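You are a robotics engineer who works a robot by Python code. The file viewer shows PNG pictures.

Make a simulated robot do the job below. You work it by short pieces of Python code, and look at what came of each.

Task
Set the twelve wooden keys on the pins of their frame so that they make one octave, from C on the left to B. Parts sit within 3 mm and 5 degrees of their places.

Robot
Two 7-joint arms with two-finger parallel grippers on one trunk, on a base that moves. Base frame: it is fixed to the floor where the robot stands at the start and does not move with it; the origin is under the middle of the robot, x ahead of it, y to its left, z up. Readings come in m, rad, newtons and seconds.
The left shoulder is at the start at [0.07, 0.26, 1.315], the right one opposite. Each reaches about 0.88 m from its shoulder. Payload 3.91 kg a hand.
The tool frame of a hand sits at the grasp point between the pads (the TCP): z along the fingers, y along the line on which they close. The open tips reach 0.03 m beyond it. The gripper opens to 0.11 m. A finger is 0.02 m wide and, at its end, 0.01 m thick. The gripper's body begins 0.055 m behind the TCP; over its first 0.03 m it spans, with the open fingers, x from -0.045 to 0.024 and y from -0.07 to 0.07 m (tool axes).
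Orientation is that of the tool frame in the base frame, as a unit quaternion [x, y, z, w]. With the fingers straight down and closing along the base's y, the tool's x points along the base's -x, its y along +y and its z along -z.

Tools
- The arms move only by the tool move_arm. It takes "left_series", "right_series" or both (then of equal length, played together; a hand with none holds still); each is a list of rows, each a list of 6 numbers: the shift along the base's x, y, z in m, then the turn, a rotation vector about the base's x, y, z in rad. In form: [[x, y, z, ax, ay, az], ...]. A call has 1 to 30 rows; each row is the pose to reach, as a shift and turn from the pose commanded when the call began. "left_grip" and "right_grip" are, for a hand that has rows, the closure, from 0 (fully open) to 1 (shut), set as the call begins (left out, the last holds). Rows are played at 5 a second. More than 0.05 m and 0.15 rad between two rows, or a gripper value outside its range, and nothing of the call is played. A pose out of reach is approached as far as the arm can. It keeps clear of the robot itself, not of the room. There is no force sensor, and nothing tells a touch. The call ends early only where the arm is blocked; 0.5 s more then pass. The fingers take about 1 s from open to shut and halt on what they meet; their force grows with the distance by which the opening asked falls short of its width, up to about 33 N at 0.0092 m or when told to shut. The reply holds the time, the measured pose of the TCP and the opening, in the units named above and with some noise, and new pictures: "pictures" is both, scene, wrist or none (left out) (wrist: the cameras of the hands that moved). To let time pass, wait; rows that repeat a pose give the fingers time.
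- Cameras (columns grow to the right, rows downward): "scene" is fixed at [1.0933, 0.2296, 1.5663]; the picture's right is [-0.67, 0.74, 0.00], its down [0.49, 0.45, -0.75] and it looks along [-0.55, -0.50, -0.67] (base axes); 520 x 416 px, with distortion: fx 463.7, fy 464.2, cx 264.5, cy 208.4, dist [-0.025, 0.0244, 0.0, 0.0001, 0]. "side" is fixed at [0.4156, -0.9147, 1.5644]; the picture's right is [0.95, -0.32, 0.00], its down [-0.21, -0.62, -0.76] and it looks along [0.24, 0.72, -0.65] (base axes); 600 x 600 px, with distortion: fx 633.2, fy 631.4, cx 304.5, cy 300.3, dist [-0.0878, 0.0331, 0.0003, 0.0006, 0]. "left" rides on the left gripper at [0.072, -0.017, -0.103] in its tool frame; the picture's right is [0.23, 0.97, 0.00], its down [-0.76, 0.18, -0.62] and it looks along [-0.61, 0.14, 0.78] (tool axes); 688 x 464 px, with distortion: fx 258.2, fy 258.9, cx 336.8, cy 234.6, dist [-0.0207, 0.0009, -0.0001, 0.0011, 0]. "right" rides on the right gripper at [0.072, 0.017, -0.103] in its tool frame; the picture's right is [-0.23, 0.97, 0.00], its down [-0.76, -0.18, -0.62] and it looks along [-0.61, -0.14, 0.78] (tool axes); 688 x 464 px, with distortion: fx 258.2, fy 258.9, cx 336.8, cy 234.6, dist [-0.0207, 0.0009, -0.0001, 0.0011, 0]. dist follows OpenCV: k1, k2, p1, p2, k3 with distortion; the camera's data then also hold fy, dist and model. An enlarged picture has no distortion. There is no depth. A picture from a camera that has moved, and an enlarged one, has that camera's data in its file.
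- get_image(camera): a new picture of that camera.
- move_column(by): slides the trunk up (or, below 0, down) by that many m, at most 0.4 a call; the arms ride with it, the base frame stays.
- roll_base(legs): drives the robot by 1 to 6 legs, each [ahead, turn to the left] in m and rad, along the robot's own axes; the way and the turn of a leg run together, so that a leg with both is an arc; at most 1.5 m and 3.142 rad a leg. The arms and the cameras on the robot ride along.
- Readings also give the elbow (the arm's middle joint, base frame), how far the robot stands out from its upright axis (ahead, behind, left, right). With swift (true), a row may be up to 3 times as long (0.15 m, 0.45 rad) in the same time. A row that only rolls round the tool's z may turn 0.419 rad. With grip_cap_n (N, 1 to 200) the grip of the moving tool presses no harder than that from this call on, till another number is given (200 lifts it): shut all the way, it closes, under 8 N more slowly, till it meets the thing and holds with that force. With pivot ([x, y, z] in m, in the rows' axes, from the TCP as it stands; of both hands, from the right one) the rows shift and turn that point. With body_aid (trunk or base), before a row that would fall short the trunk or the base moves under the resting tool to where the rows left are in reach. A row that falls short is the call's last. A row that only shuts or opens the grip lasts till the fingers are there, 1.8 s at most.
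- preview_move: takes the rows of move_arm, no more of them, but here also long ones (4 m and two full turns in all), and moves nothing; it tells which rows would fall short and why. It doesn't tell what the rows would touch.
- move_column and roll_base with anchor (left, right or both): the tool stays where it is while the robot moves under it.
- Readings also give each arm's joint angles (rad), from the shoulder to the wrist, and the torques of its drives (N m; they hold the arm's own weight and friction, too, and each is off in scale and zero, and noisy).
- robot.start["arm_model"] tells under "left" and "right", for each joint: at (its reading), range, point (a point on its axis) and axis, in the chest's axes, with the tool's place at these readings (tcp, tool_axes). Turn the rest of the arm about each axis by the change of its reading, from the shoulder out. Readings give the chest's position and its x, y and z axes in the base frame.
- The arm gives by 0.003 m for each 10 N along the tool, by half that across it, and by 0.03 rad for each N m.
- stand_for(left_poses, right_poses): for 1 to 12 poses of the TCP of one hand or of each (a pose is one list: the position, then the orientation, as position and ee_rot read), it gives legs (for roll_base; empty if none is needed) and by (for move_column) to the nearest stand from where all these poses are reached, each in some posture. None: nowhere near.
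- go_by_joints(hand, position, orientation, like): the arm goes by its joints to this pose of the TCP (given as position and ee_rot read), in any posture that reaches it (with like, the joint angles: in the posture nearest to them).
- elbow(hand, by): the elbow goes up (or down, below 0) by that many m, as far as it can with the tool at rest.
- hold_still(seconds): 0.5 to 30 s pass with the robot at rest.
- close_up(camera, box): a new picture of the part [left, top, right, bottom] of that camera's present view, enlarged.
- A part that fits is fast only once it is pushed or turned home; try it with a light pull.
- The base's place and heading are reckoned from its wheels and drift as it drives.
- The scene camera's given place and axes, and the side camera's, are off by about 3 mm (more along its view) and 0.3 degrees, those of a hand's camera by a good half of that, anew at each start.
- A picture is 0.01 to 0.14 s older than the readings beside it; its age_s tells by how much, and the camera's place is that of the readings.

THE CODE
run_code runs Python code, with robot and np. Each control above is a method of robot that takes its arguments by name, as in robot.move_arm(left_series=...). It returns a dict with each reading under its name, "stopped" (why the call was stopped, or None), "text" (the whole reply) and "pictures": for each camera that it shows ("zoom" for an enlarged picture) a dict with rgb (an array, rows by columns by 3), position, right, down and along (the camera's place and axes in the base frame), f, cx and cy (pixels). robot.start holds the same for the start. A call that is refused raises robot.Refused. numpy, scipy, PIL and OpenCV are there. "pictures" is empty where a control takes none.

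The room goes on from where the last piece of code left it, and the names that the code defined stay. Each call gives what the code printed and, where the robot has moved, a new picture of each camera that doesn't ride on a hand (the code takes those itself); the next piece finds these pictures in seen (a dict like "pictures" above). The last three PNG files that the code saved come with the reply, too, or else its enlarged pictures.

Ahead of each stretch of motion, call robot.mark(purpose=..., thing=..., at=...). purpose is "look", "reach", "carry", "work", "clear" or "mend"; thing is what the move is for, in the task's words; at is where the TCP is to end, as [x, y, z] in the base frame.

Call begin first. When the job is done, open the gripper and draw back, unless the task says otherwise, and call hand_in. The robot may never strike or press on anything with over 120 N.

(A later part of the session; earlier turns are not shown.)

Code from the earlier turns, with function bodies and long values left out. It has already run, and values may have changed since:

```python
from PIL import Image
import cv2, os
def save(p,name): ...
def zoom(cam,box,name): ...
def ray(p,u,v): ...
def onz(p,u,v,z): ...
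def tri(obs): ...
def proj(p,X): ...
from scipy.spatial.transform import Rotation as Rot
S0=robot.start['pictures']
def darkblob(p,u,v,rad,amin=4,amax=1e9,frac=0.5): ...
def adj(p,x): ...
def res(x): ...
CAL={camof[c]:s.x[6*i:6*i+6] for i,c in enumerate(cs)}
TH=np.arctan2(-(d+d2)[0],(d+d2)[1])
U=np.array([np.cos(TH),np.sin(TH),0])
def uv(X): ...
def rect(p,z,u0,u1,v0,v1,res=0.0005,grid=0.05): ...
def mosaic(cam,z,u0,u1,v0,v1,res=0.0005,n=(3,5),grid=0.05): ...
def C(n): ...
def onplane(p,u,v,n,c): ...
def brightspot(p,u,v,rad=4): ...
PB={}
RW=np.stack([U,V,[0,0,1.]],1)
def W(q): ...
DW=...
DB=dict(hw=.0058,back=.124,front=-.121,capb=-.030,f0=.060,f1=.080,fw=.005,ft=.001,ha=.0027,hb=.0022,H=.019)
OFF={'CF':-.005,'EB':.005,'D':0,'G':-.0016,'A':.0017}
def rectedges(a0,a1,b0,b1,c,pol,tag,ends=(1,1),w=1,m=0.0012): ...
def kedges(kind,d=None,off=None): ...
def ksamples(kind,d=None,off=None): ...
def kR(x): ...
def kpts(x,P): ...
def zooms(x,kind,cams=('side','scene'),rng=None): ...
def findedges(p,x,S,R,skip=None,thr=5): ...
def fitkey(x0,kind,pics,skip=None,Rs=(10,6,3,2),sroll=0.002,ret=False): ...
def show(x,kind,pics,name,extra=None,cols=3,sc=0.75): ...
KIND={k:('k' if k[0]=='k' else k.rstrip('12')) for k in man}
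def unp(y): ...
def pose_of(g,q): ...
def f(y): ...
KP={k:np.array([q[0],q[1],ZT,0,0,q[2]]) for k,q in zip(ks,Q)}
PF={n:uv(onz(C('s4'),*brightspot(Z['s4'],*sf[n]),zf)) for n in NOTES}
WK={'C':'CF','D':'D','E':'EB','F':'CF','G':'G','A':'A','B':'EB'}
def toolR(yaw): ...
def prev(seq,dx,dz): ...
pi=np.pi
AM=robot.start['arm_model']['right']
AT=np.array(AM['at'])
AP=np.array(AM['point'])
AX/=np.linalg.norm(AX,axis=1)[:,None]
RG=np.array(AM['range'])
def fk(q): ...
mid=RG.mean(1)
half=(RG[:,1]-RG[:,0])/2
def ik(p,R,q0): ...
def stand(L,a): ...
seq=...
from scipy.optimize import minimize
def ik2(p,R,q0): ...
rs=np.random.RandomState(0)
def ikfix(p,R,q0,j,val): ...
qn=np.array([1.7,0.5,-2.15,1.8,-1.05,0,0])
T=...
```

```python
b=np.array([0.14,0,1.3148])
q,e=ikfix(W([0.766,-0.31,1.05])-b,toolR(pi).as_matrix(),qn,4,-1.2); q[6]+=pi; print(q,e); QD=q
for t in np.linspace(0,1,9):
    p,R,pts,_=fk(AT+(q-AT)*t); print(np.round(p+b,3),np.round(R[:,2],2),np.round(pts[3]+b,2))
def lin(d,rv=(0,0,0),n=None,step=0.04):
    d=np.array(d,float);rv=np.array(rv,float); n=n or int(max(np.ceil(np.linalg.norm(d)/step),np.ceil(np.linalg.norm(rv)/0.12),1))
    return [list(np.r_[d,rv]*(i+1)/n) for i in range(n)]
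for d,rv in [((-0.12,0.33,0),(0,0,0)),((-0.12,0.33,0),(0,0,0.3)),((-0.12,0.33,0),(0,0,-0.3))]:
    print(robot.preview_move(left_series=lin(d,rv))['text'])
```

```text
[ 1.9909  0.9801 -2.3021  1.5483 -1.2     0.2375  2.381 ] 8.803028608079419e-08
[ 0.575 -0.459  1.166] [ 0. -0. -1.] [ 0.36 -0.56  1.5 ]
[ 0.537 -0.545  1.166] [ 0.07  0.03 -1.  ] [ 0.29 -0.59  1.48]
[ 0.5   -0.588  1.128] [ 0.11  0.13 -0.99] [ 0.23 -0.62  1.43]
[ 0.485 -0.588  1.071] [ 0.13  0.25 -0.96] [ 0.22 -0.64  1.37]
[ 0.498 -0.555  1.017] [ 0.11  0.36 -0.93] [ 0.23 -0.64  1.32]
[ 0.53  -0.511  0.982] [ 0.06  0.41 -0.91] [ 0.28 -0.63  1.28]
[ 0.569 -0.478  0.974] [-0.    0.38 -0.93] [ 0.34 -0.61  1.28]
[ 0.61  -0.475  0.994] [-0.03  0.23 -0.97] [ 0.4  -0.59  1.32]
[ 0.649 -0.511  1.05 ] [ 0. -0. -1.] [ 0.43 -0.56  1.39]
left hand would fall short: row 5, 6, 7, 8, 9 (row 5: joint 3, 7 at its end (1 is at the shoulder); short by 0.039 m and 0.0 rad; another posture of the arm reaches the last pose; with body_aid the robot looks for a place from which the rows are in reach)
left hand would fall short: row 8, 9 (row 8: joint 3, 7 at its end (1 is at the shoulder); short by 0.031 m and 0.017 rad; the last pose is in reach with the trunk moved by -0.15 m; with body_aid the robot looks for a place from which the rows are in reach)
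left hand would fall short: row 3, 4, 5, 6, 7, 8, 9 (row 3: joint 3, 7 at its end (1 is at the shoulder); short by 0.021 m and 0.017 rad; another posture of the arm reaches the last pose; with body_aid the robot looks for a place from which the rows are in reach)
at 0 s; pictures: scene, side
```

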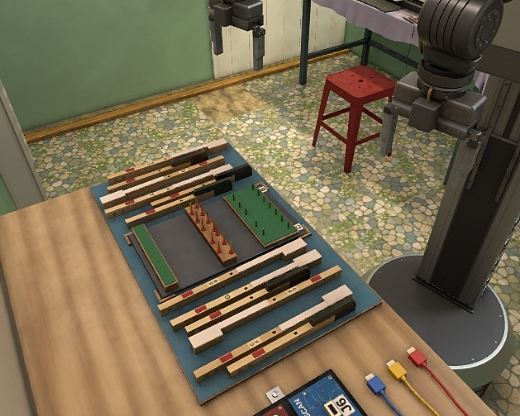

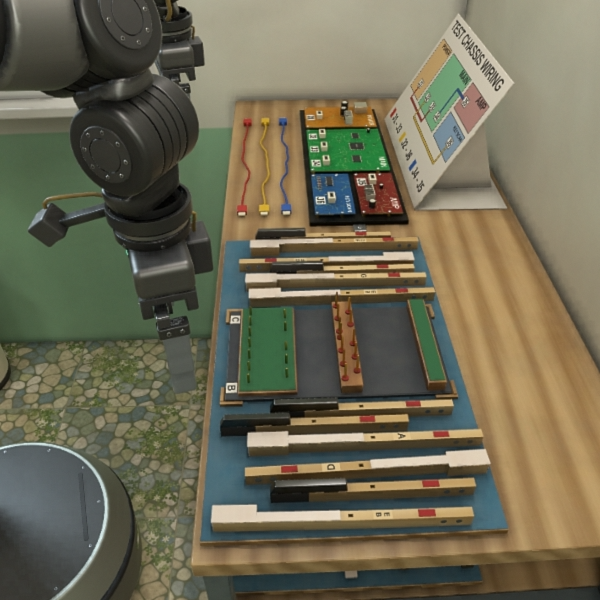

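```python
for d,rv in [((-0.12,0.30,0),(0,0,0.6)),((-0.12,0.30,0),(0,0,0.9)),((-0.12,0.28,-0.03),(0,0,0.7))]:
    print(robot.preview_move(left_series=lin(d,rv))['text'])
for z in (1.12,1.15):
    q,e=ikfix(W([0.766,-0.31,z])-b,toolR(pi).as_matrix(),qn,4,-1.25); q[6]+=pi; print(q,e,half-abs(q-mid)); QD=q
    print([np.round(fk(AT+(q-AT)*t)[0][2]+b[2],3) for t in np.linspace(0,1,9)])
```

```text
every row is in reach
every row is in reach
every row is in reach
[ 2.2089  0.9336 -2.4307  1.5671 -1.25    0.3635  2.3859] 4.992927295644311e-07 [0.7582 1.335  0.1349 0.9461 0.2161 1.6436 0.6161]
[np.float64(1.166), np.float64(1.168), np.float64(1.131), np.float64(1.075), np.float64(1.028), np.float64(1.005), np.float64(1.01), np.float64(1.046), np.float64(1.12)]
[ 2.302   0.8959 -2.5059  1.564  -1.25    0.4327  2.3833] 5.369870661587216e-10 [0.665  1.2973 0.0598 0.9493 0.2161 1.5745 0.6186]
[np.float64(1.166), np.float64(1.168), np.float64(1.13), np.float64(1.074), np.float64(1.03), np.float64(1.013), np.float64(1.024), np.float64(1.066), np.float64(1.15)]
at 0 s; pictures: scene, side
```

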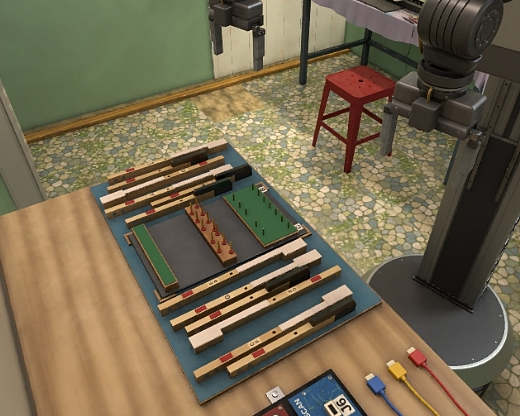

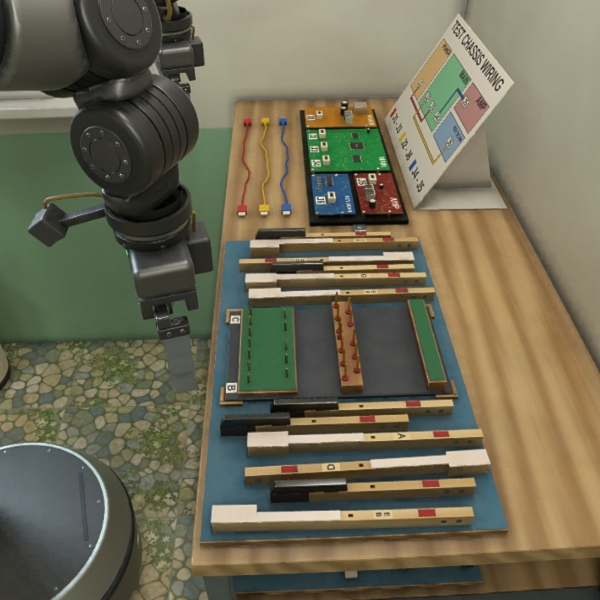

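```python
robot.mark(purpose='clear',thing='the space above the keys',at=[0.406,0.32,1.173])
r=robot.move_arm(left_series=lin((-0.12,0.30,0),(0,0,0.7)))
print(r['stopped'],r['left_position'])
robot.mark(purpose='reach',thing='key D',at=list(map(float,W([0.766,-0.31,0.932]))))
r=robot.roll_base(legs=[[0.14,0]])
print(r['text'])
```

```text
None [0.405, 0.322, 1.1729]
clock: 4.3
left_position: [0.5477, 0.3205, 1.1726]
left_ee_rot: [-0.343, 0.939, -0.001, 0.0]
left_grip_width: 0.1097
left_joint angles: [2.358, 0.812, -2.21, 2.293, -1.21, 0.37, -2.634]
left_joint torques: [11.86, -5.6, 6.94, -3.42, 0.42, 0.15, -0.06]
left_elbow: [0.4209, 0.5188, 1.5001]
right_position: [0.5779, -0.4591, 1.1662]
right_ee_rot: [0.0, 1.0, 0.0, 0.0]
right_grip_width: 0.1101
right_joint angles: [-0.581, 2.208, 0.492, 1.99, -1.176, 0.396, 2.405]
right_joint torques: [9.91, 17.34, 6.07, -1.87, 0.0, 0.07, 0.04]
right_elbow: [0.367, -0.5561, 1.4977]
trunk travel left (down, up): [-0.825, 0.115]
robot x, y, heading: [0.1411, -0.0036, -0.001]
stands out: [0.489, 0.284, 0.596, 0.64]
chest position: [0.1419, 0.0002, 1.3145]
chest axes: [[1.0, 0.0003, 0.0003], [-0.0003, 1.0, 0.0001], [-0.0003, -0.0001, 1.0]]
at 4 s; pictures: scene, side
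```

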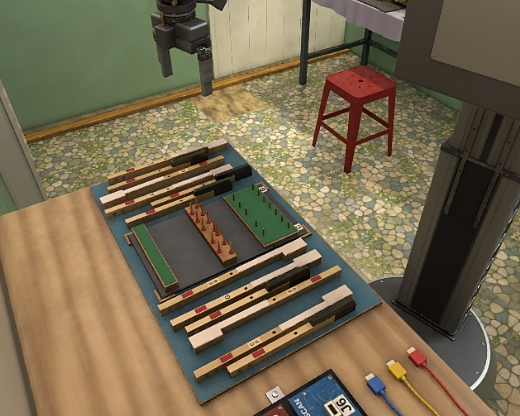

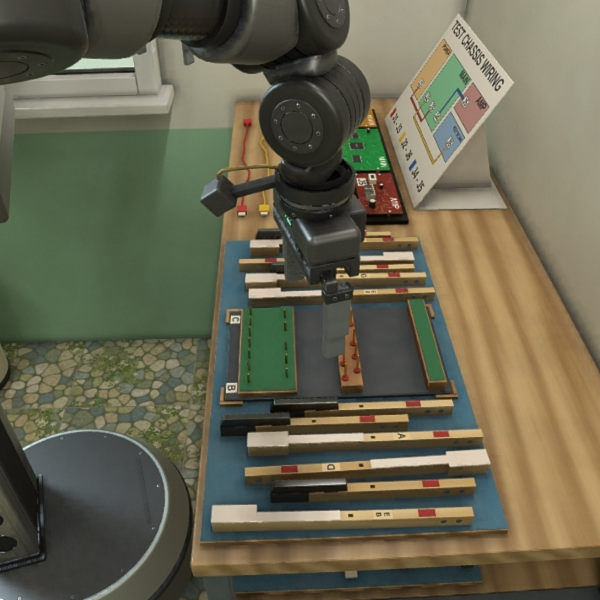

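```python
b=np.array([0.142,0,1.3145])
gp=W([0.7662,-0.3100,1.12])
q,e=ikfix(gp-b,toolR(pi+0.0266).as_matrix(),qn,4,-1.25); q[6]+=pi
try:
    r=robot.go_by_joints(hand='right',position=list(map(float,gp)),orientation=list(map(float,toolR(0.0266).as_quat())),like=list(map(float,q)))
    print(r['text'])
except robot.Refused as ex: print('refused',ex)
```

```text
clock: 10.3
left_position: [0.548, 0.3203, 1.1725]
left_ee_rot: [-0.343, 0.939, 0.0, -0.001]
left_grip_width: 0.1097
left_joint angles: [2.36, 0.812, -2.206, 2.293, -1.211, 0.372, -2.634]
left_joint torques: [12.24, -4.58, 6.91, -3.54, 0.4, 0.12, -0.06]
left_elbow: [0.4209, 0.5188, 1.5001]
right_position: [0.649, -0.5118, 1.1202]
right_ee_rot: [0.128, 0.992, 0.001, -0.001]
right_grip_width: 0.1101
right_joint angles: [2.208, 0.944, -2.417, 1.574, -1.265, 0.358, 2.358]
right_joint torques: [12.72, -12.21, 5.99, -1.14, -0.08, 0.09, 0.08]
right_elbow: [0.4178, -0.5535, 1.436]
trunk travel left (down, up): [-0.825, 0.115]
robot x, y, heading: [0.1409, -0.0036, -0.001]
stands out: [0.56, 0.284, 0.596, 0.635]
chest position: [0.1427, 0.0005, 1.3141]
chest axes: [[1.0, 0.0003, -0.0002], [-0.0003, 1.0, 0.0003], [0.0002, -0.0003, 1.0]]
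at 10 s; pictures: scene, side
```

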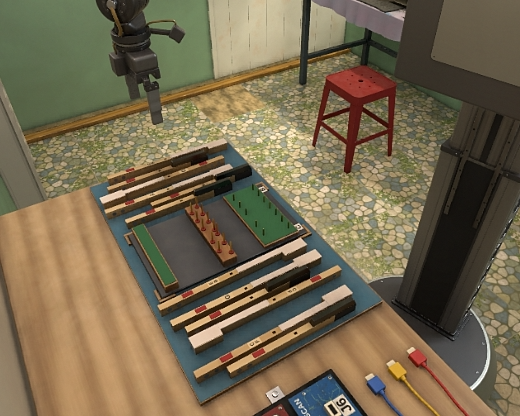

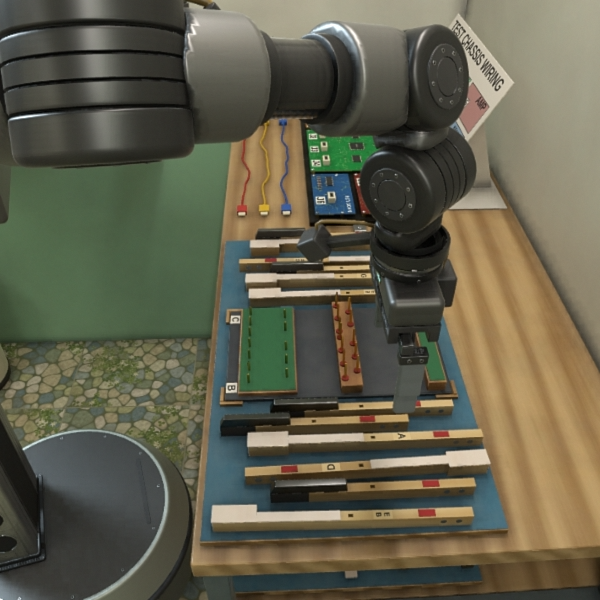

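```python
CMD=[gp.copy(),toolR(0.0266)]
LAST=[r]
def rows_for(poses):
    rows=[];pr=np.zeros(3)
    for p,R in poses:
        rv=(R*CMD[1].inv()).as_rotvec(); a=np.linalg.norm(rv)
        if a>1e-6:
            alt=rv*(1-2*pi/a)
            if np.linalg.norm(alt-pr)<np.linalg.norm(rv-pr): rv=alt
        pr=rv; rows.append([float(v) for v in np.r_[p-CMD[0],rv]])
    return rows
def play(poses,grip=None,check=True,**kw):
    rows=rows_for(poses)
    if check:
        t=robot.preview_move(right_series=rows)['text']
        if 'every row is in reach' not in t: raise RuntimeError(t)
    if grip is not None: kw['right_grip']=float(grip)
    r=robot.move_arm(right_series=rows,**kw); LAST[0]=r
    CMD[0]=np.array(poses[-1][0]);CMD[1]=poses[-1][1]
    e=np.array(r['right_position'])-CMD[0]; er=(Rot.from_quat(r['right_ee_rot'])*CMD[1].inv()).as_rotvec()
    print('t',r['clock'],'stopped',r['stopped'],'err mm',np.round(uv(e)*1e3,1),'mrad',np.round(uv(er)*1e3,1),'w',r['right_grip_width'],'q',np.round(r['right_joint angles'],2))
    if r['stopped']: raise RuntimeError(r['text'])
    return r
def seg(p1,R1,n,start=None,ease=True):
    p0,R0=start or CMD; rv=(R1*R0.inv()).as_rotvec(); out=[]
    for i in range(1,n+1):
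        t=i/n; t=np.sin(t*pi/2)**1.0*0.6+0.4*t if ease else t
        out.append((p0+(p1-p0)*t,Rot.from_rotvec(rv*t)*R0))
    return out
def G(w): return 1-w/0.11
robot.mark(purpose='reach',thing='key D',at=list(map(float,W([0.7662,-0.31,0.930]))))
r=play(seg(W([0.7662,-0.31,0.958]),CMD[1],7),G(0.022))
def toolzooms(pt=(0,0,0.02),cams=('side','scene')):
    out=[]
    for cam in cams:
        base=adj(S0[cam],CAL[cam]); H,Wd=base['rgb'].shape[:2]; bw,bh=Wd/6,H/6
        c=proj(base,CMD[0]+CMD[1].apply(pt))[0]; l=int(c[0]-bw/2);t=int(c[1]-bh/2)
        p=adj(robot.close_up(camera=cam,box=[l,t,l+int(np.ceil(bw)),t+int(np.ceil(bh))])['pictures']['zoom'],CAL[cam]); p['cam']=cam; out.append(p)
    return out
def fingerpts(w,th=0.010):
    return np.array([[x,s*(w/2+y),z] for s in (1,-1) for y in (0,th) for x in (-.01,.01) for z in (0.03,0.004)])
def showf(pics,p0,R0,w,name,sc=2):
    ims=[]
    for p in pics:
        c=proj(p,p0+R0.apply([0,0,0.018]))[0].astype(int); o=c-[140,140]
        im=cv2.resize(p['rgb'][o[1]:o[1]+280,o[0]:o[0]+280],None,fx=sc,fy=sc,interpolation=cv2.INTER_CUBIC)
        im=(255*(im/255.)**0.7).astype(np.uint8)
        for q in proj(p,p0+R0.apply(fingerpts(w))): cv2.circle(im,tuple(int(round(v)) for v in (q-o+.5)*sc-.5),2,(255,0,255),-1)
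        ims.append(im)
    Image.fromarray(np.hstack(ims)).save(name)
tz=toolzooms(); showf(tz,np.array(r['right_position']),Rot.from_quat(r['right_ee_rot']),r['right_grip_width'],'a.png')
p=robot.get_image(camera='right')['pictures']['right']; save(p,'b.png')
```

```text
t 12.1 stopped None err mm [0.6 0.8 0. ] mrad [-2.  -0.3 -0.7] w 0.0218 q [ 1.7   0.98 -2.18  1.47 -1.08  0.12  2.32]
at 12 s; pictures: scene, side, a.png, b.png
```

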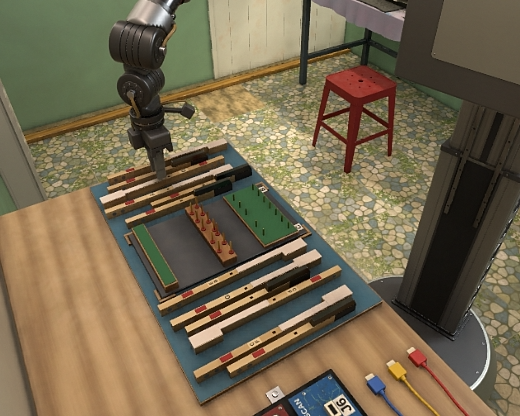

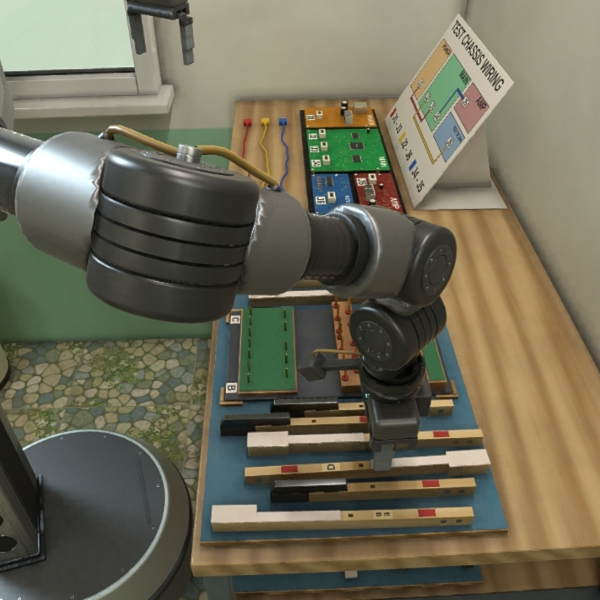

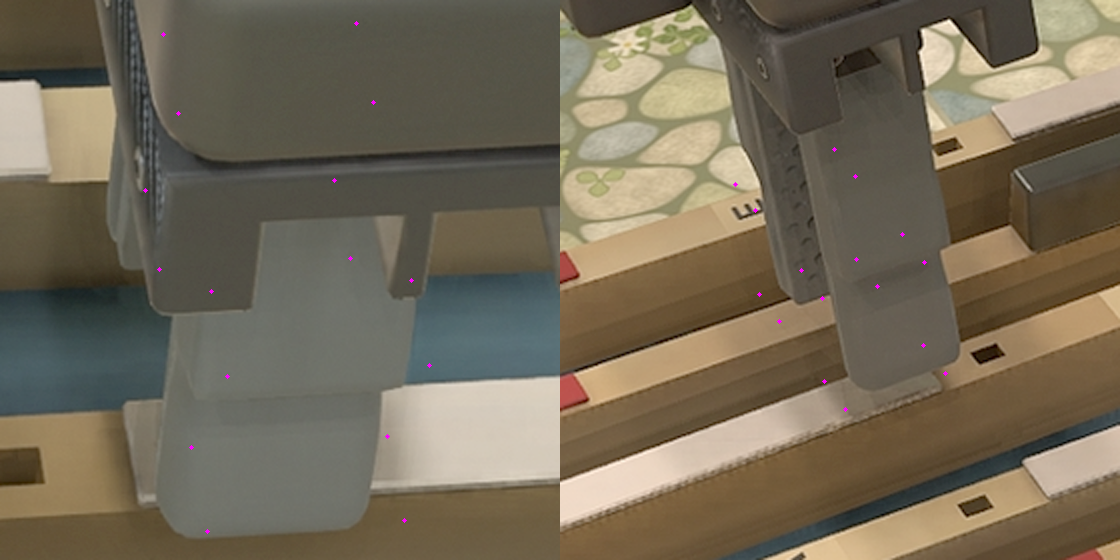

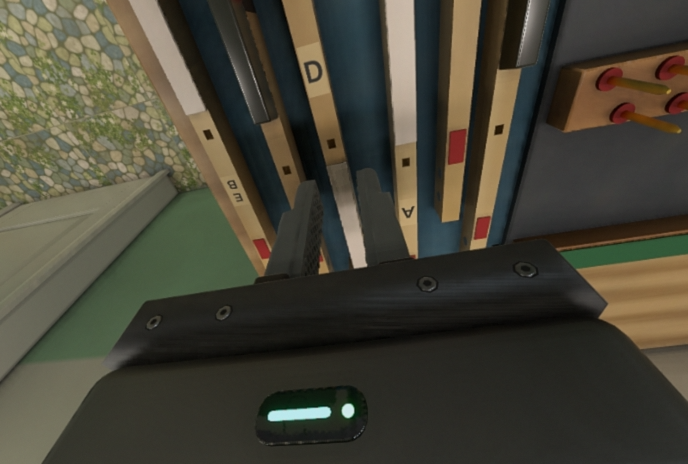

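```python
OFFS=np.array([-0.0039,-0.0012,0.0007])   # camera frame minus robot reading (u,v,z)
RFLIP=toolR(pi)
def keyR(x): return Rot.from_matrix(RW@kR(x))
RKT=keyR(np.zeros(6)).inv()*RFLIP          # tool axes in key axes
def graspPose(k,a,depth_z):
    x=KP[k]; p=kpts(x,[[a,0,0]])[0]; p[2]=depth_z+0.03
    return p-W(OFFS),keyR(x)*RKT
p,R=graspPose('D',-0.026,0.900)
print(uv(p),(R*CMD[1].inv()).as_rotvec())
r=play([(np.r_[p[:2],0.952],R),(np.r_[p[:2],0.94],R),(p+[0,0,0.002],R),(p,R)])
r=play([(p,R)],1.0)
def skipgrip(a,half=0.024):
    def f(P,p):
        return (P[:,0]>a-half-(0.02 if p['cam']=='scene' else 0))&(P[:,0]<a+half-0.008)
    return f
def avgpose(n=4):
    P=[];Q=[]
    for i in range(n):
        r=robot.get_image(camera='right'); 
        P.append(r['right_position']);Q.append(r['right_ee_rot'])
    return np.mean(P,0),Rot.from_quat(Q).mean(),np.std(P,0)
pics=zooms(KP['D'],'D'); x,info=fitkey(KP['D'],'D',pics,skipgrip(-0.026)); print(x,info,x-KP['D'])
print(avgpose())
tz=toolzooms(); showf(tz,np.array(r['right_position'])+W(OFFS),Rot.from_quat(r['right_ee_rot']),r['right_grip_width'],'a.png')
show(x,'D',pics,'b.png')
```

```text
[ 0.7711 -0.3088  0.9293] [-0.  0. -0.]
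t 13.4 stopped None err mm [-0.2  0.7 -0.7] mrad [-1.7 -2.3 -0.7] w 0.0218 q [ 1.63  0.95 -2.18  1.41 -1.02  0.12  2.31]
t 14.2 stopped None err mm [-0.3  0.6 -1.1] mrad [-2.  -0.3 -0.7] w 0.0116 q [ 1.62  0.95 -2.17  1.4  -1.02  0.12  2.3 ]
[ 0.7412 -0.3096  0.9116  0.0017  0.      3.1688] (506, 0.12, 1.0) [0.     0.001  0.     0.0017 0.     0.0006]
Traceback (most recent call last):
  File "code22", line 24, in <module>
    print(avgpose())
          ~~~~~~~^^
  File "code22", line 21, in avgpose
    P.append(r['right_position']);Q.append(r['right_ee_rot'])
             ~^^^^^^^^^^^^^^^^^^
KeyError: 'right_position'
at 14 s; pictures: scene, side, 154_zoom.png, 155_zoom.png, 156_zoom.png
```

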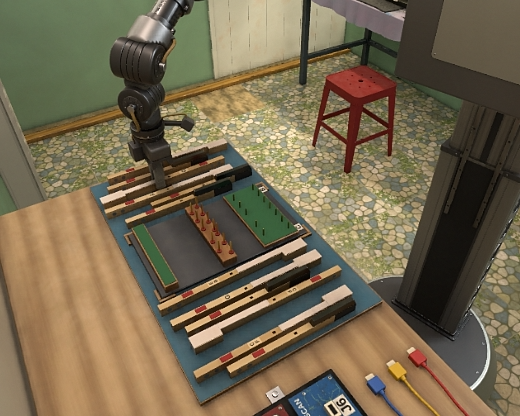

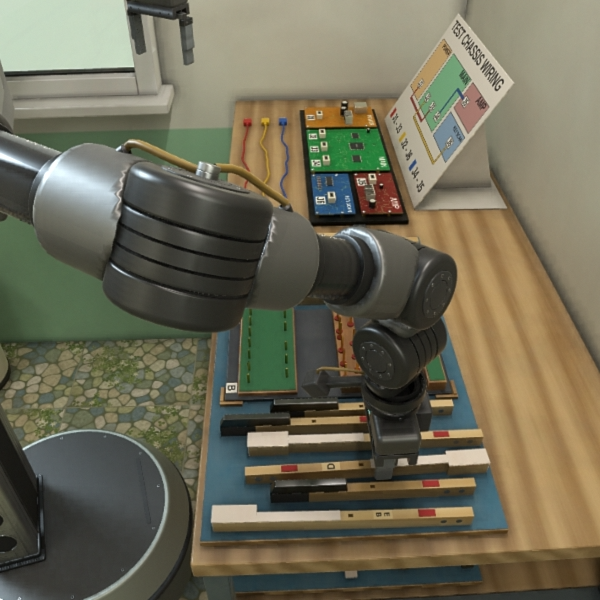

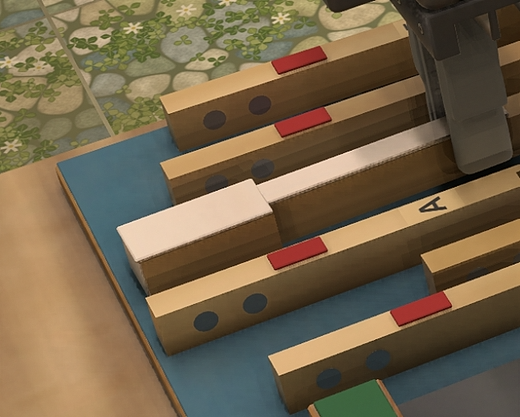

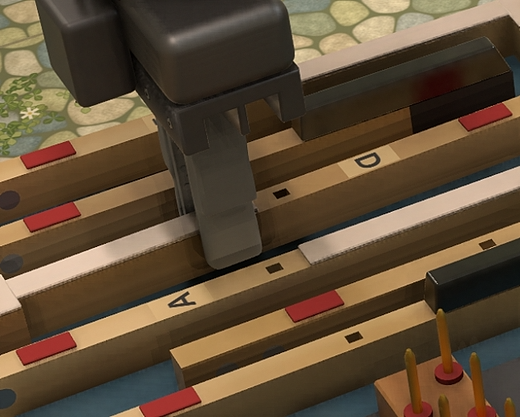

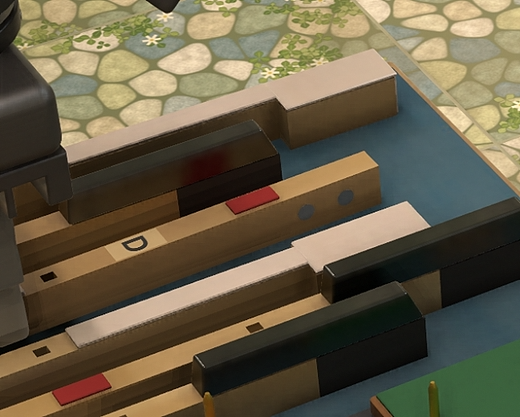

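```python
OFFS[1]=-0.0008
r=LAST[0]
tz=toolzooms(); showf(tz,np.array(r['right_position'])+W(OFFS),Rot.from_quat(r['right_ee_rot']),r['right_grip_width'],'a.png')
HELD={}
def sethold(x,kind,a):
    r=LAST[0]; p=np.array(r['right_position'])+W(OFFS); R=Rot.from_quat(r['right_ee_rot'])
    HELD.update(kind=kind,a=a,t=R.inv().apply(W(x[:3])-p),R=R.inv()*keyR(x))
def predkey(p=None,R=None):
    if p is None: p,R=np.array(LAST[0]['right_position']),Rot.from_quat(LAST[0]['right_ee_rot'])
    return np.r_[uv(p+W(OFFS)+R.apply(HELD['t'])),Rot.from_matrix(RW.T@(R*HELD['R']).as_matrix()).as_euler('xyz')]
def toolfor(x):
    R=keyR(x)*HELD['R'].inv(); return W(x[:3])-R.apply(HELD['t'])-W(OFFS),R
YAW=0.0012; H=0.019; ZTIP=0.9488; ZSEAT=0.9200+H
def target(n,z,pitch=0):
    # z: height of the hole's top; the hole's bottom is over the pin
    return np.array([PB[n][0]+H*np.sin(pitch),PB[n][1],z,0,pitch,YAW])
def sm(t): t=np.clip(t,0,1); return t*t*(3-2*t)
def arc(p1,R1,zc,up=(0.012,0.034),turn=None,step=0.045,down=1):
    p0,R0=CMD; rv=(R1*R0.inv()).as_rotvec()
    if turn is not None and rv[2]*turn<0 and abs(rv[2])>2: rv=rv*(1-2*pi/np.linalg.norm(rv))
    out=[(p0+[0,0,h],R0) for h in up]; z0=out[-1][0][2] if out else p0[2]
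    n=int(max(np.ceil(np.linalg.norm((p1-p0)[:2])/step*1.25),np.ceil(np.linalg.norm(rv)/0.145*1.12),3))
    w=np.ones(n); w[0]=w[-1]=0.4; 
    if n>4: w[1]=w[-2]=0.85
    s=np.cumsum(w)/w.sum(); zp=z0
    for i in range(n):
        zu=min(zc,zp+(0.035 if i==0 else 0.018)); zd=p1[2]+0.004*down+0.012*(n-1-i); zp=max(min(zu,zd),min(zp,zd)) if zp<=zc else max(min(zp,zd),p1[2])
        out.append((np.r_[(p0+(p1-p0)*s[i])[:2],zp],Rot.from_rotvec(rv*s[i])*R0))
    out.append((p1,R1)); return out
sethold(x,'D',-0.026); print(HELD['t'],HELD['R'].as_euler('xyz'))
p,R=toolfor(target('D',ZTIP+H+0.006)); path=arc(p,R,1.02,turn=1)
rows=np.array(rows_for(path)); d=np.diff(np.vstack([np.zeros(6),rows]),axis=0); print(len(rows),np.linalg.norm(d[:,:3],axis=1).max(),np.linalg.norm(d[:,3:],axis=1).max()); print([round(q[0][2],3) for q in path])
robot.mark(purpose='carry',thing='key D',at=list(map(float,toolfor(target('D',ZSEAT))[0])))
play(path)
xp=predkey(); pics=zooms(xp,'D'); x,info=fitkey(xp,'D',pics,skipgrip(-0.026),Rs=(16,10,6,3,2)); print(x,info,'vs pred',x-xp,'vs target',x-target('D',ZTIP+H+0.006))
show(x,'D',pics,'b.png'); save(robot.get_image(camera='right')['pictures']['right'],'c.png')
```

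```text
[ 0.0257 -0.      0.0173] [ 3.1413  0.0002 -0.0013]
28 0.0352921879227558 0.13255032997246027
[np.float64(0.941), np.float64(0.963), np.float64(0.998), np.float64(1.016), np.float64(1.02), np.float64(1.02), np.float64(1.02), np.float64(1.02), np.float64(1.02), np.float64(1.02), np.float64(1.02), np.float64(1.02), np.float64(1.02), np.float64(1.02), np.float64(1.02), np.float64(1.02), np.float64(1.02), np.float64(1.02), np.float64(1.02), np.float64(1.02), np.float64(1.02), np.float64(1.02), np.float64(1.02), np.float64(1.02), np.float64(1.018), np.float64(1.006), np.float64(0.994), np.float64(0.99)]
t 20.2 stopped None err mm [ 0.4  0.3 -1.6] mrad [-0.3 -0.2 -4.3] w 0.0115 q [ 1.79  0.49 -2.18  1.74 -1.04  0.11 -0.06]
[ 0.7352 -0.0501  0.9722 -0.0002  0.0011 -0.0059] (480, 0.16, 0.95) vs pred [ 0.0014 -0.0004 -0.0001  0.0001  0.0013 -0.0029] vs target [ 0.0018 -0.0002 -0.0016 -0.0002  0.0011 -0.0071]
at 20 s; pictures: scene, side, a.png, b.png, c.png
```

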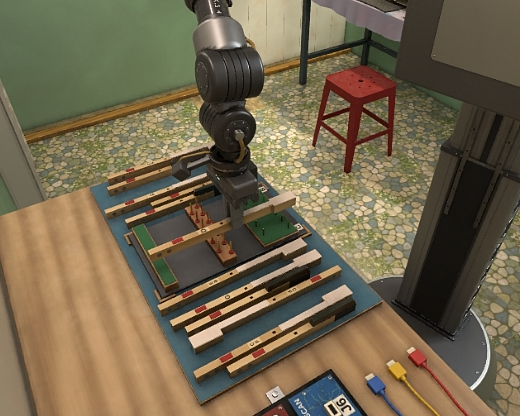

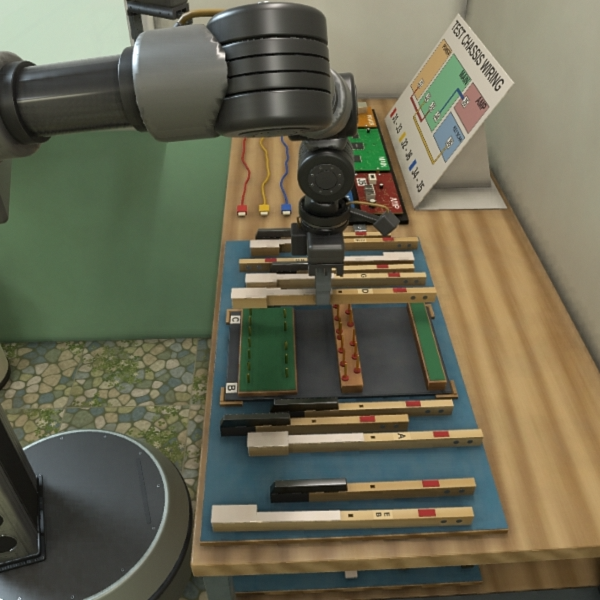

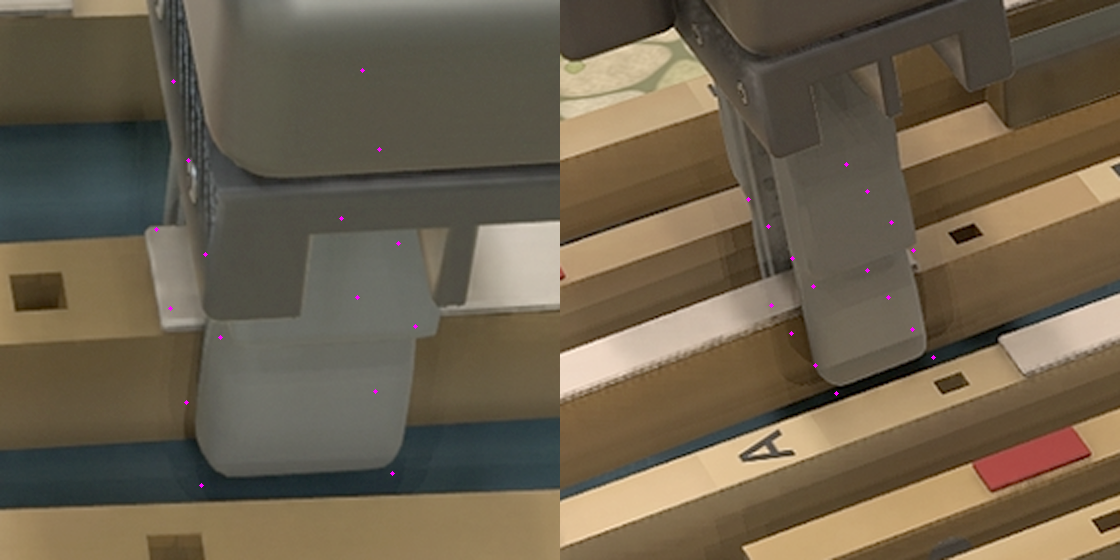

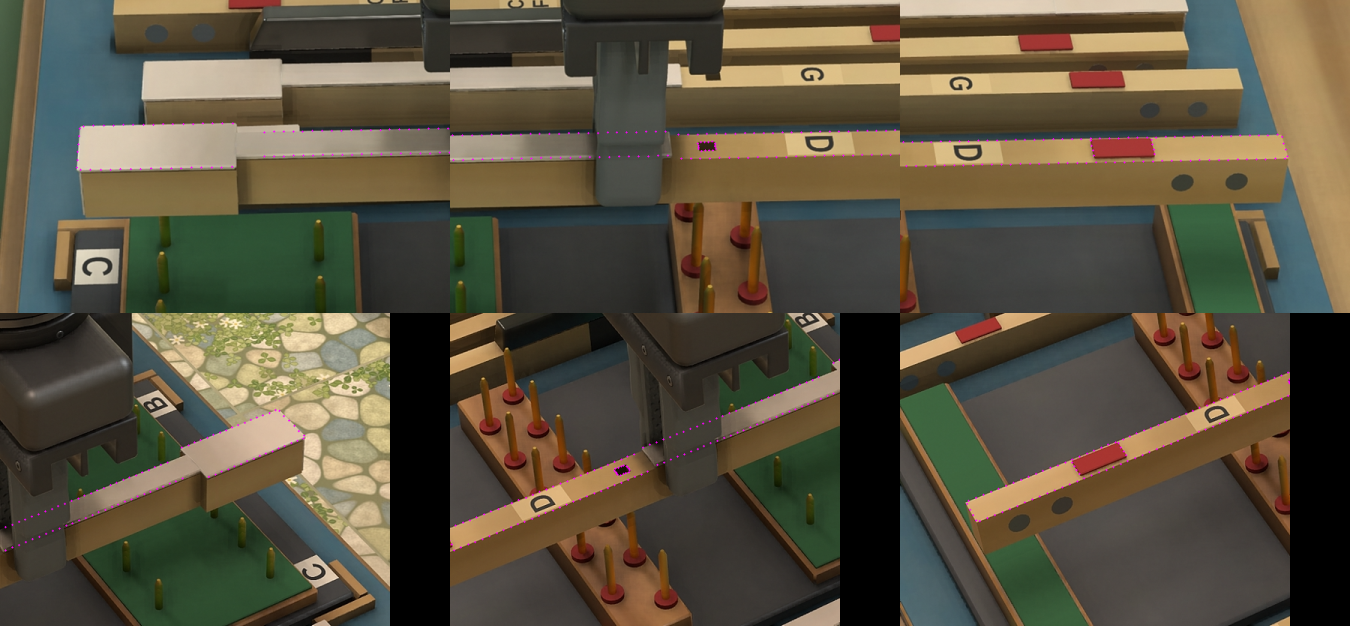

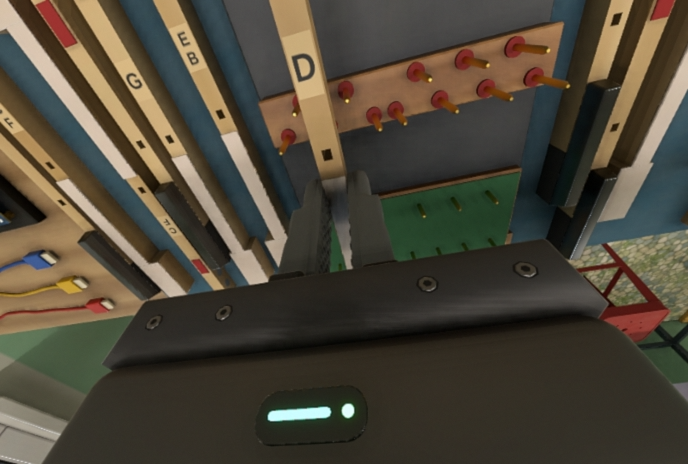

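```python
OFFS[0]=-0.0032
def corr(x,xt,base=None):
    p0,R0=base or CMD
    dR=keyR(xt)*keyR(x).inv(); return W(xt[:3])+dR.apply(p0-W(x[:3])),dR*R0
def report(x,n):
    kind=WK.get(n,'k'); R=kR(x)
    hb=x[:3]+R@[0,0,-H]; fa=-(PB[n][0]-PF[n][0]); fr=x[:3]+R@[fa,OFF.get(kind,0),-H]; bk=x[:3]+R@[(DB if kind=='k' else DW)['back'],0,-H]
    print('%s hole du %.2f dv %.2f  bottom over tip %.1f over seat %.1f | front du %.2f dv %.2f over tip %.1f | back dv %.2f z %.4f | rpy mrad'%(n,*(1e3*(hb-PB[n])[:2]),1e3*(hb[2]-ZTIP),1e3*(hb[2]-0.92),*(1e3*(fr-PF[n])),1e3*(bk[1]-PB[n][1]-YAW*(bk[0]-PB[n][0])),bk[2]),np.round(x[3:]*1e3,1))
def measure(xp,n,name=None,Rs=(12,7,4,2),held=True):
    kind=WK.get(n,'k'); pics=zooms(xp,kind); x,info=fitkey(xp,kind,pics,skipgrip(HELD['a']) if held else None,Rs=Rs); print(info,end=' '); report(x,n)
    if name: show(x,kind,pics,name)
    return x
report(x,'D')
xt=target('D',ZTIP+H+0.001); play([corr(x,xt)]*1)
x=measure(xt,'D','b.png')
```

```text
D hole du 1.79 dv -0.16  bottom over tip 4.4 over seat 33.2 | front du 1.79 dv 0.79 over tip 25.6 | back dv -1.17 z 0.9530 | rpy mrad [-0.2  1.1 -5.9]
t 20.8 stopped None err mm [ 0.8 -0.2  0.6] mrad [-0.8  2.8 -3.5] w 0.0115 q [ 1.78  0.49 -2.19  1.75 -1.04  0.1  -0.07]
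(443, 0.19, 0.89) D hole du 0.29 dv -0.04  bottom over tip 1.6 over seat 30.4 | front du 0.29 dv -0.32 over tip 22.9 | back dv 0.25 z 0.9501 | rpy mrad [0.7 1.9 3.3]
at 21 s; pictures: scene, side, b.png
```

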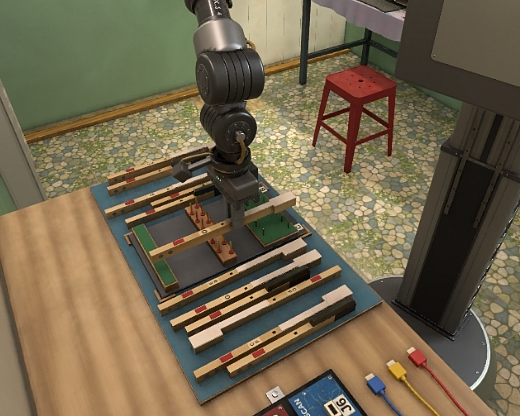

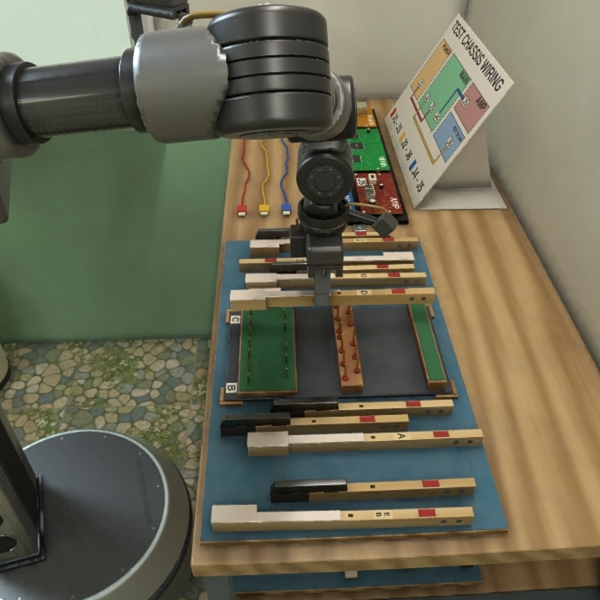

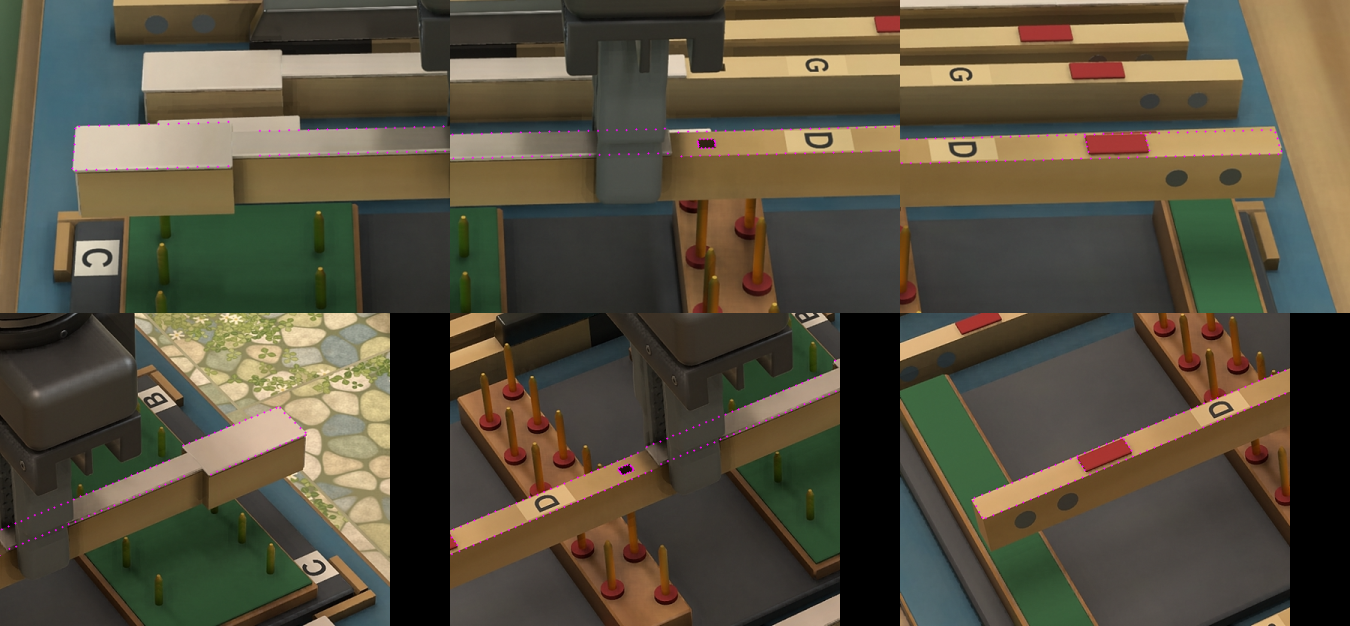

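```python
def down(dzs):
    p0,R0=CMD; return [(p0-[0,0,d],R0) for d in dzs]
play(down([0.003,0.008,0.015,0.021]))
x=measure(x-[0,0,0.021,0,0,0],'D','b.png')
zoom('right',[270,100,400,190],'h')
```

```text
t 21.9 stopped None err mm [ 0.8 -0.7 -0.2] mrad [ 0.9  5.1 -3.5] w 0.0115 q [ 1.74  0.48 -2.19  1.72 -1.01  0.07 -0.08]
(489, 0.17, 0.96) D hole du -0.37 dv 0.08  bottom over tip -19.6 over seat 9.2 | front du -0.37 dv -0.10 over tip 1.8 | back dv 0.29 z 0.9289 | rpy mrad [0.4 2.3 2.6]
at 22 s; pictures: scene, side, b.png, h.png
```

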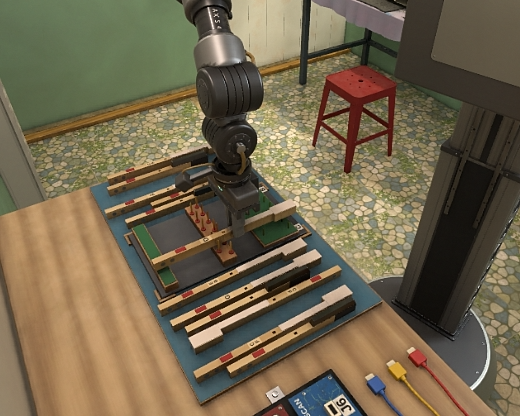

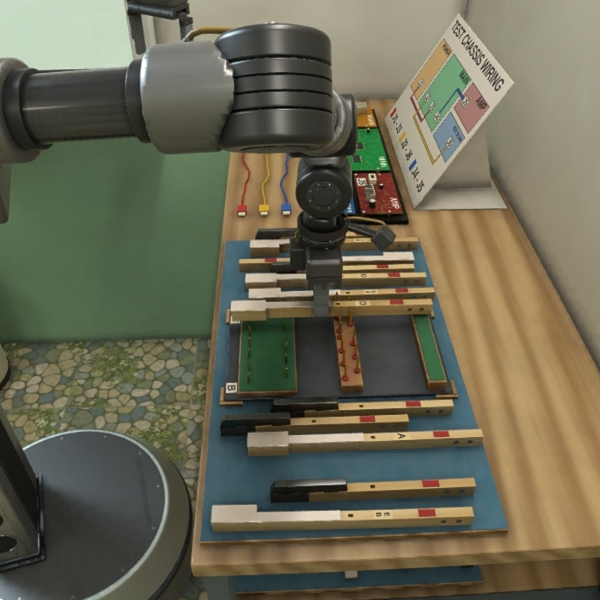

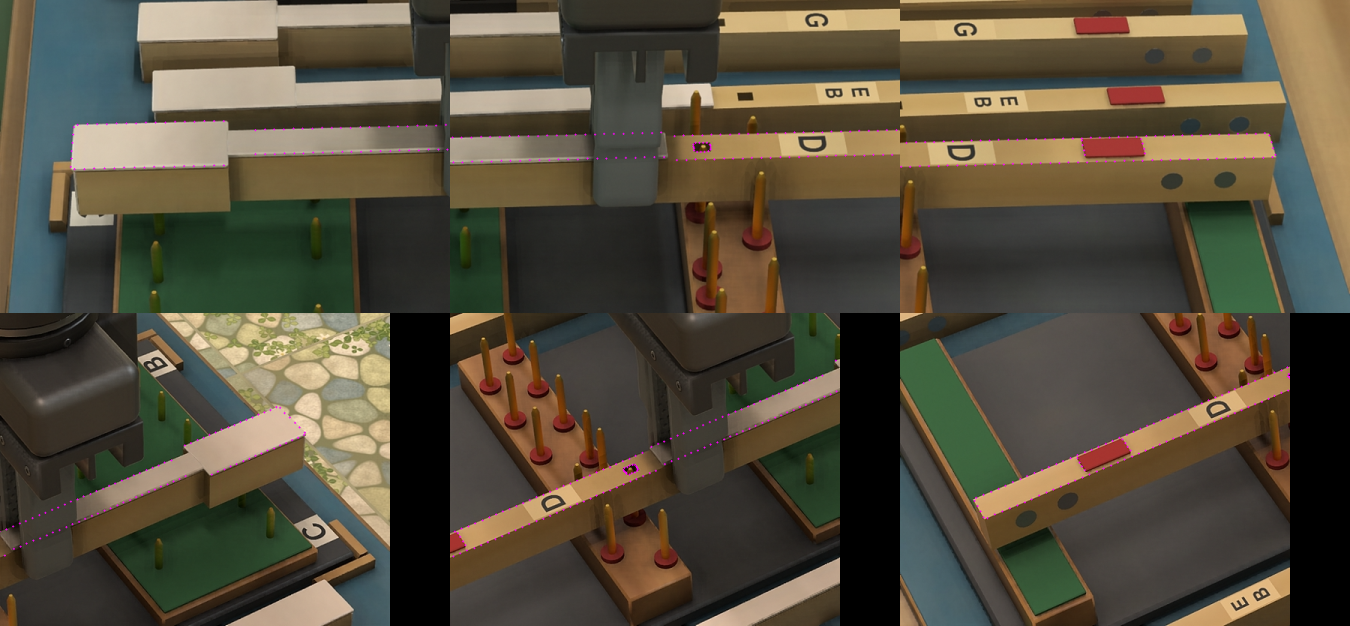

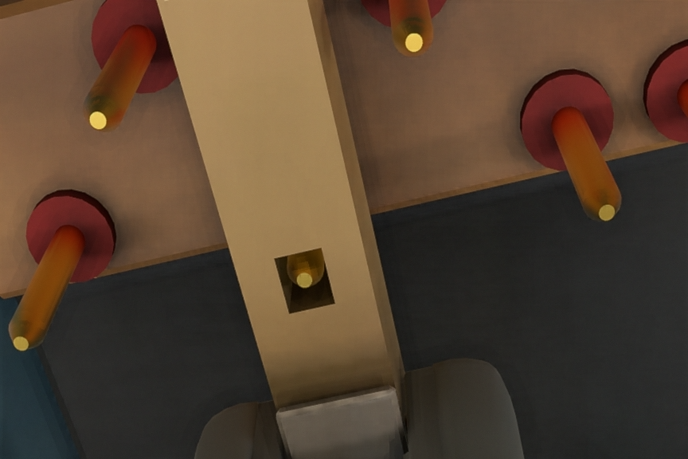

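```python
play(down([0.003,0.006,0.0087]))
x=measure(x-[0,0,0.0087,0,0,0],'D','b.png')
```

```text
t 22.9 stopped None err mm [ 0.3  0.9 -0.2] mrad [-0.5  0.8 -5.4] w 0.0115 q [ 1.72  0.48 -2.2   1.71 -1.    0.06 -0.09]
(496, 0.15, 0.97) D hole du 0.02 dv -0.36  bottom over tip -28.3 over seat 0.5 | front du 0.02 dv -0.38 over tip -7.2 | back dv -0.34 z 0.9205 | rpy mrad [ 0.5 -0.   1.3]
at 23 s; pictures: scene, side, b.png
```

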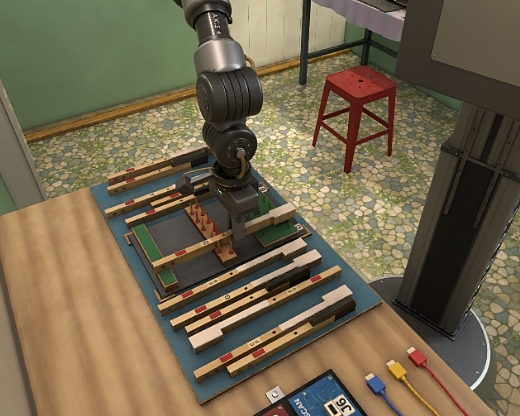

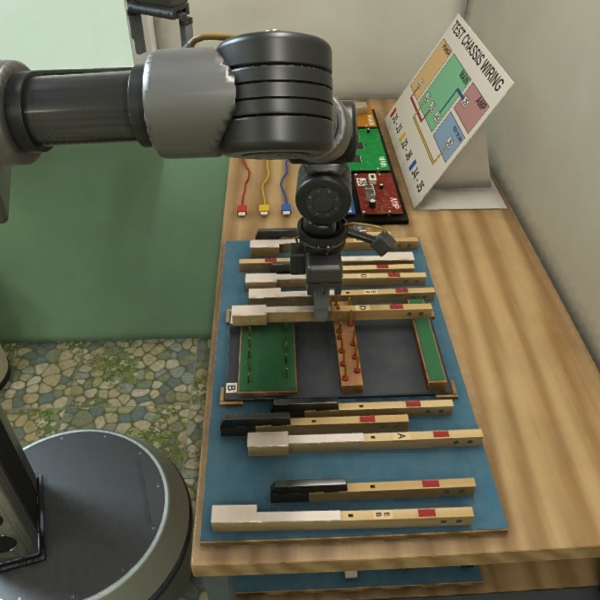

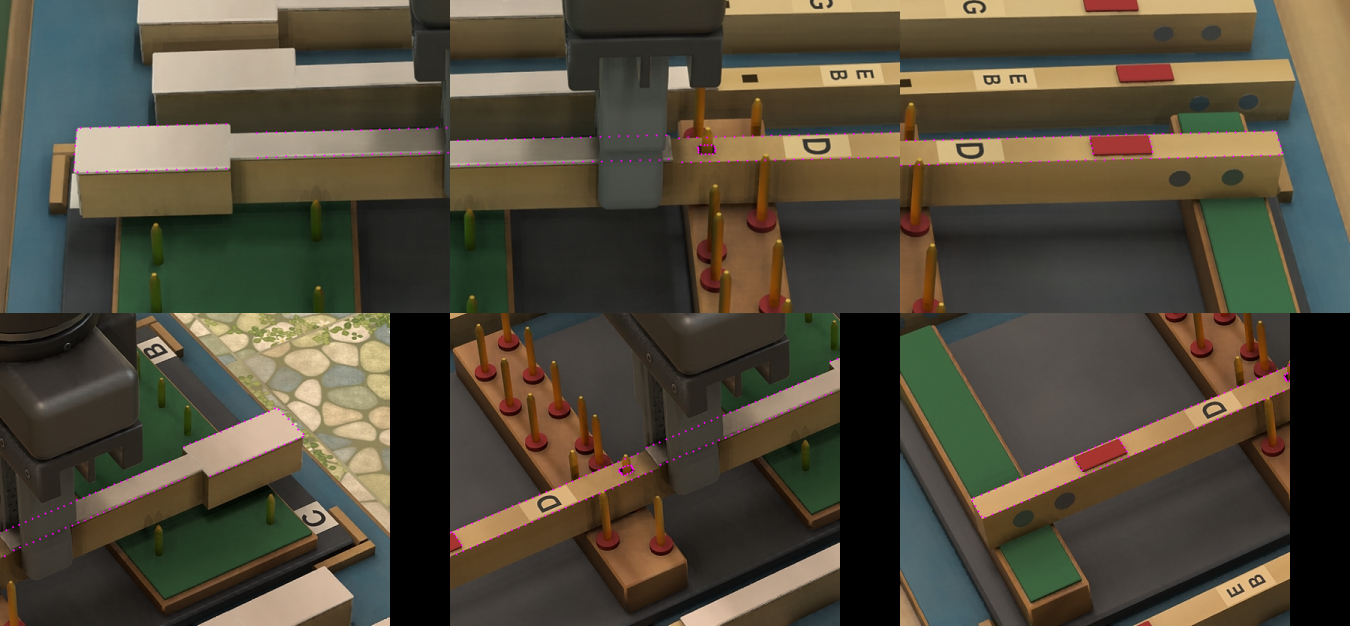

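```python
def sethold(x,kind,a):
    p=CMD[0]+W(OFFS); R=CMD[1]
    HELD.update(kind=kind,a=a,t=R.inv().apply(W(x[:3])-p),R=R.inv()*keyR(x))
def predkey():
    p,R=CMD
    return np.r_[uv(p+W(OFFS)+R.apply(HELD['t'])),Rot.from_matrix(RW.T@(R*HELD['R']).as_matrix()).as_euler('xyz')]
print('placed minus predicted',x-predkey())
def fl(p): return [round(float(v),4) for v in p]
def release(n,w):
    robot.mark(purpose='clear',thing='key '+n,at=fl(CMD[0]+[0,0,0.034]))
    play([tuple(CMD)],G(w))
def reach(k,label,a,tipz,turn=None,stop_above=None,grip=None,zc=1.0):
    p,R=graspPose(k,a,tipz)
    path=arc(np.r_[p[:2],max(0.972,p[2]+0.03)],R,zc,turn=turn)[:-1]
    for i in range(2,len(path)-1): path[i][0][2]=max(path[i][0][2],zc-0.008)
    hs=[0.022,0.007,0.001,0] if stop_above is None else [stop_above+0.006,stop_above]
    path+=[(p+[0,0,h],R) for h in hs]
    robot.mark(purpose='reach',thing='key '+label,at=fl(p))
    play(path,grip); return p,R
def grab(k,a):
    play([tuple(CMD)],1.0)
    kind=KIND[k]; pics=zooms(KP[k],kind); x,info=fitkey(KP[k],kind,pics,skipgrip(a),Rs=(10,6,3,2)); print('gripped',k,info,'shift',x-KP[k])
    sethold(x,kind,a); show(x,kind,pics,'a.png'); return x
def seated(n,name=None):
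    return measure(target(n,ZSEAT),n,name,Rs=(6,3,2),held=False)
release('D',0.020)
reach('A','A',-0.026,0.900)
x=grab('A',-0.026)
seated('D','b.png')
```

```text
placed minus predicted [ 0.0011 -0.0005 -0.0012  0.0002  0.0011 -0.007 ]
t 23.7 stopped None err mm [ 0.6  1.1 -0.4] mrad [-0.8  2.8 -1.5] w 0.0193 q [ 1.72  0.48 -2.2   1.71 -1.    0.06 -0.09]
t 26.5 stopped None err mm [-0.7  1.1 -0.2] mrad [-0.6  4.   4.3] w 0.0193 q [ 1.62  0.96 -2.14  1.6  -1.04  0.02 -0.66]
t 27.1 stopped None err mm [-0.5  1.2 -0.5] mrad [-2.  -0.3 -1.7] w 0.0116 q [ 1.62  0.96 -2.14  1.6  -1.04  0.02 -0.65]
gripped A (496, 0.08, 0.99) shift [ 0.      0.0008  0.0001 -0.0006  0.0002 -0.0023]
(464, 0.12, 0.99) D hole du -0.08 dv -0.25  bottom over tip -28.3 over seat 0.5 | front du -0.08 dv -0.55 over tip -7.2 | back dv 0.07 z 0.9205 | rpy mrad [ 0.6 -0.2  3.5]
at 27 s; pictures: scene, side, a.png, b.png
```

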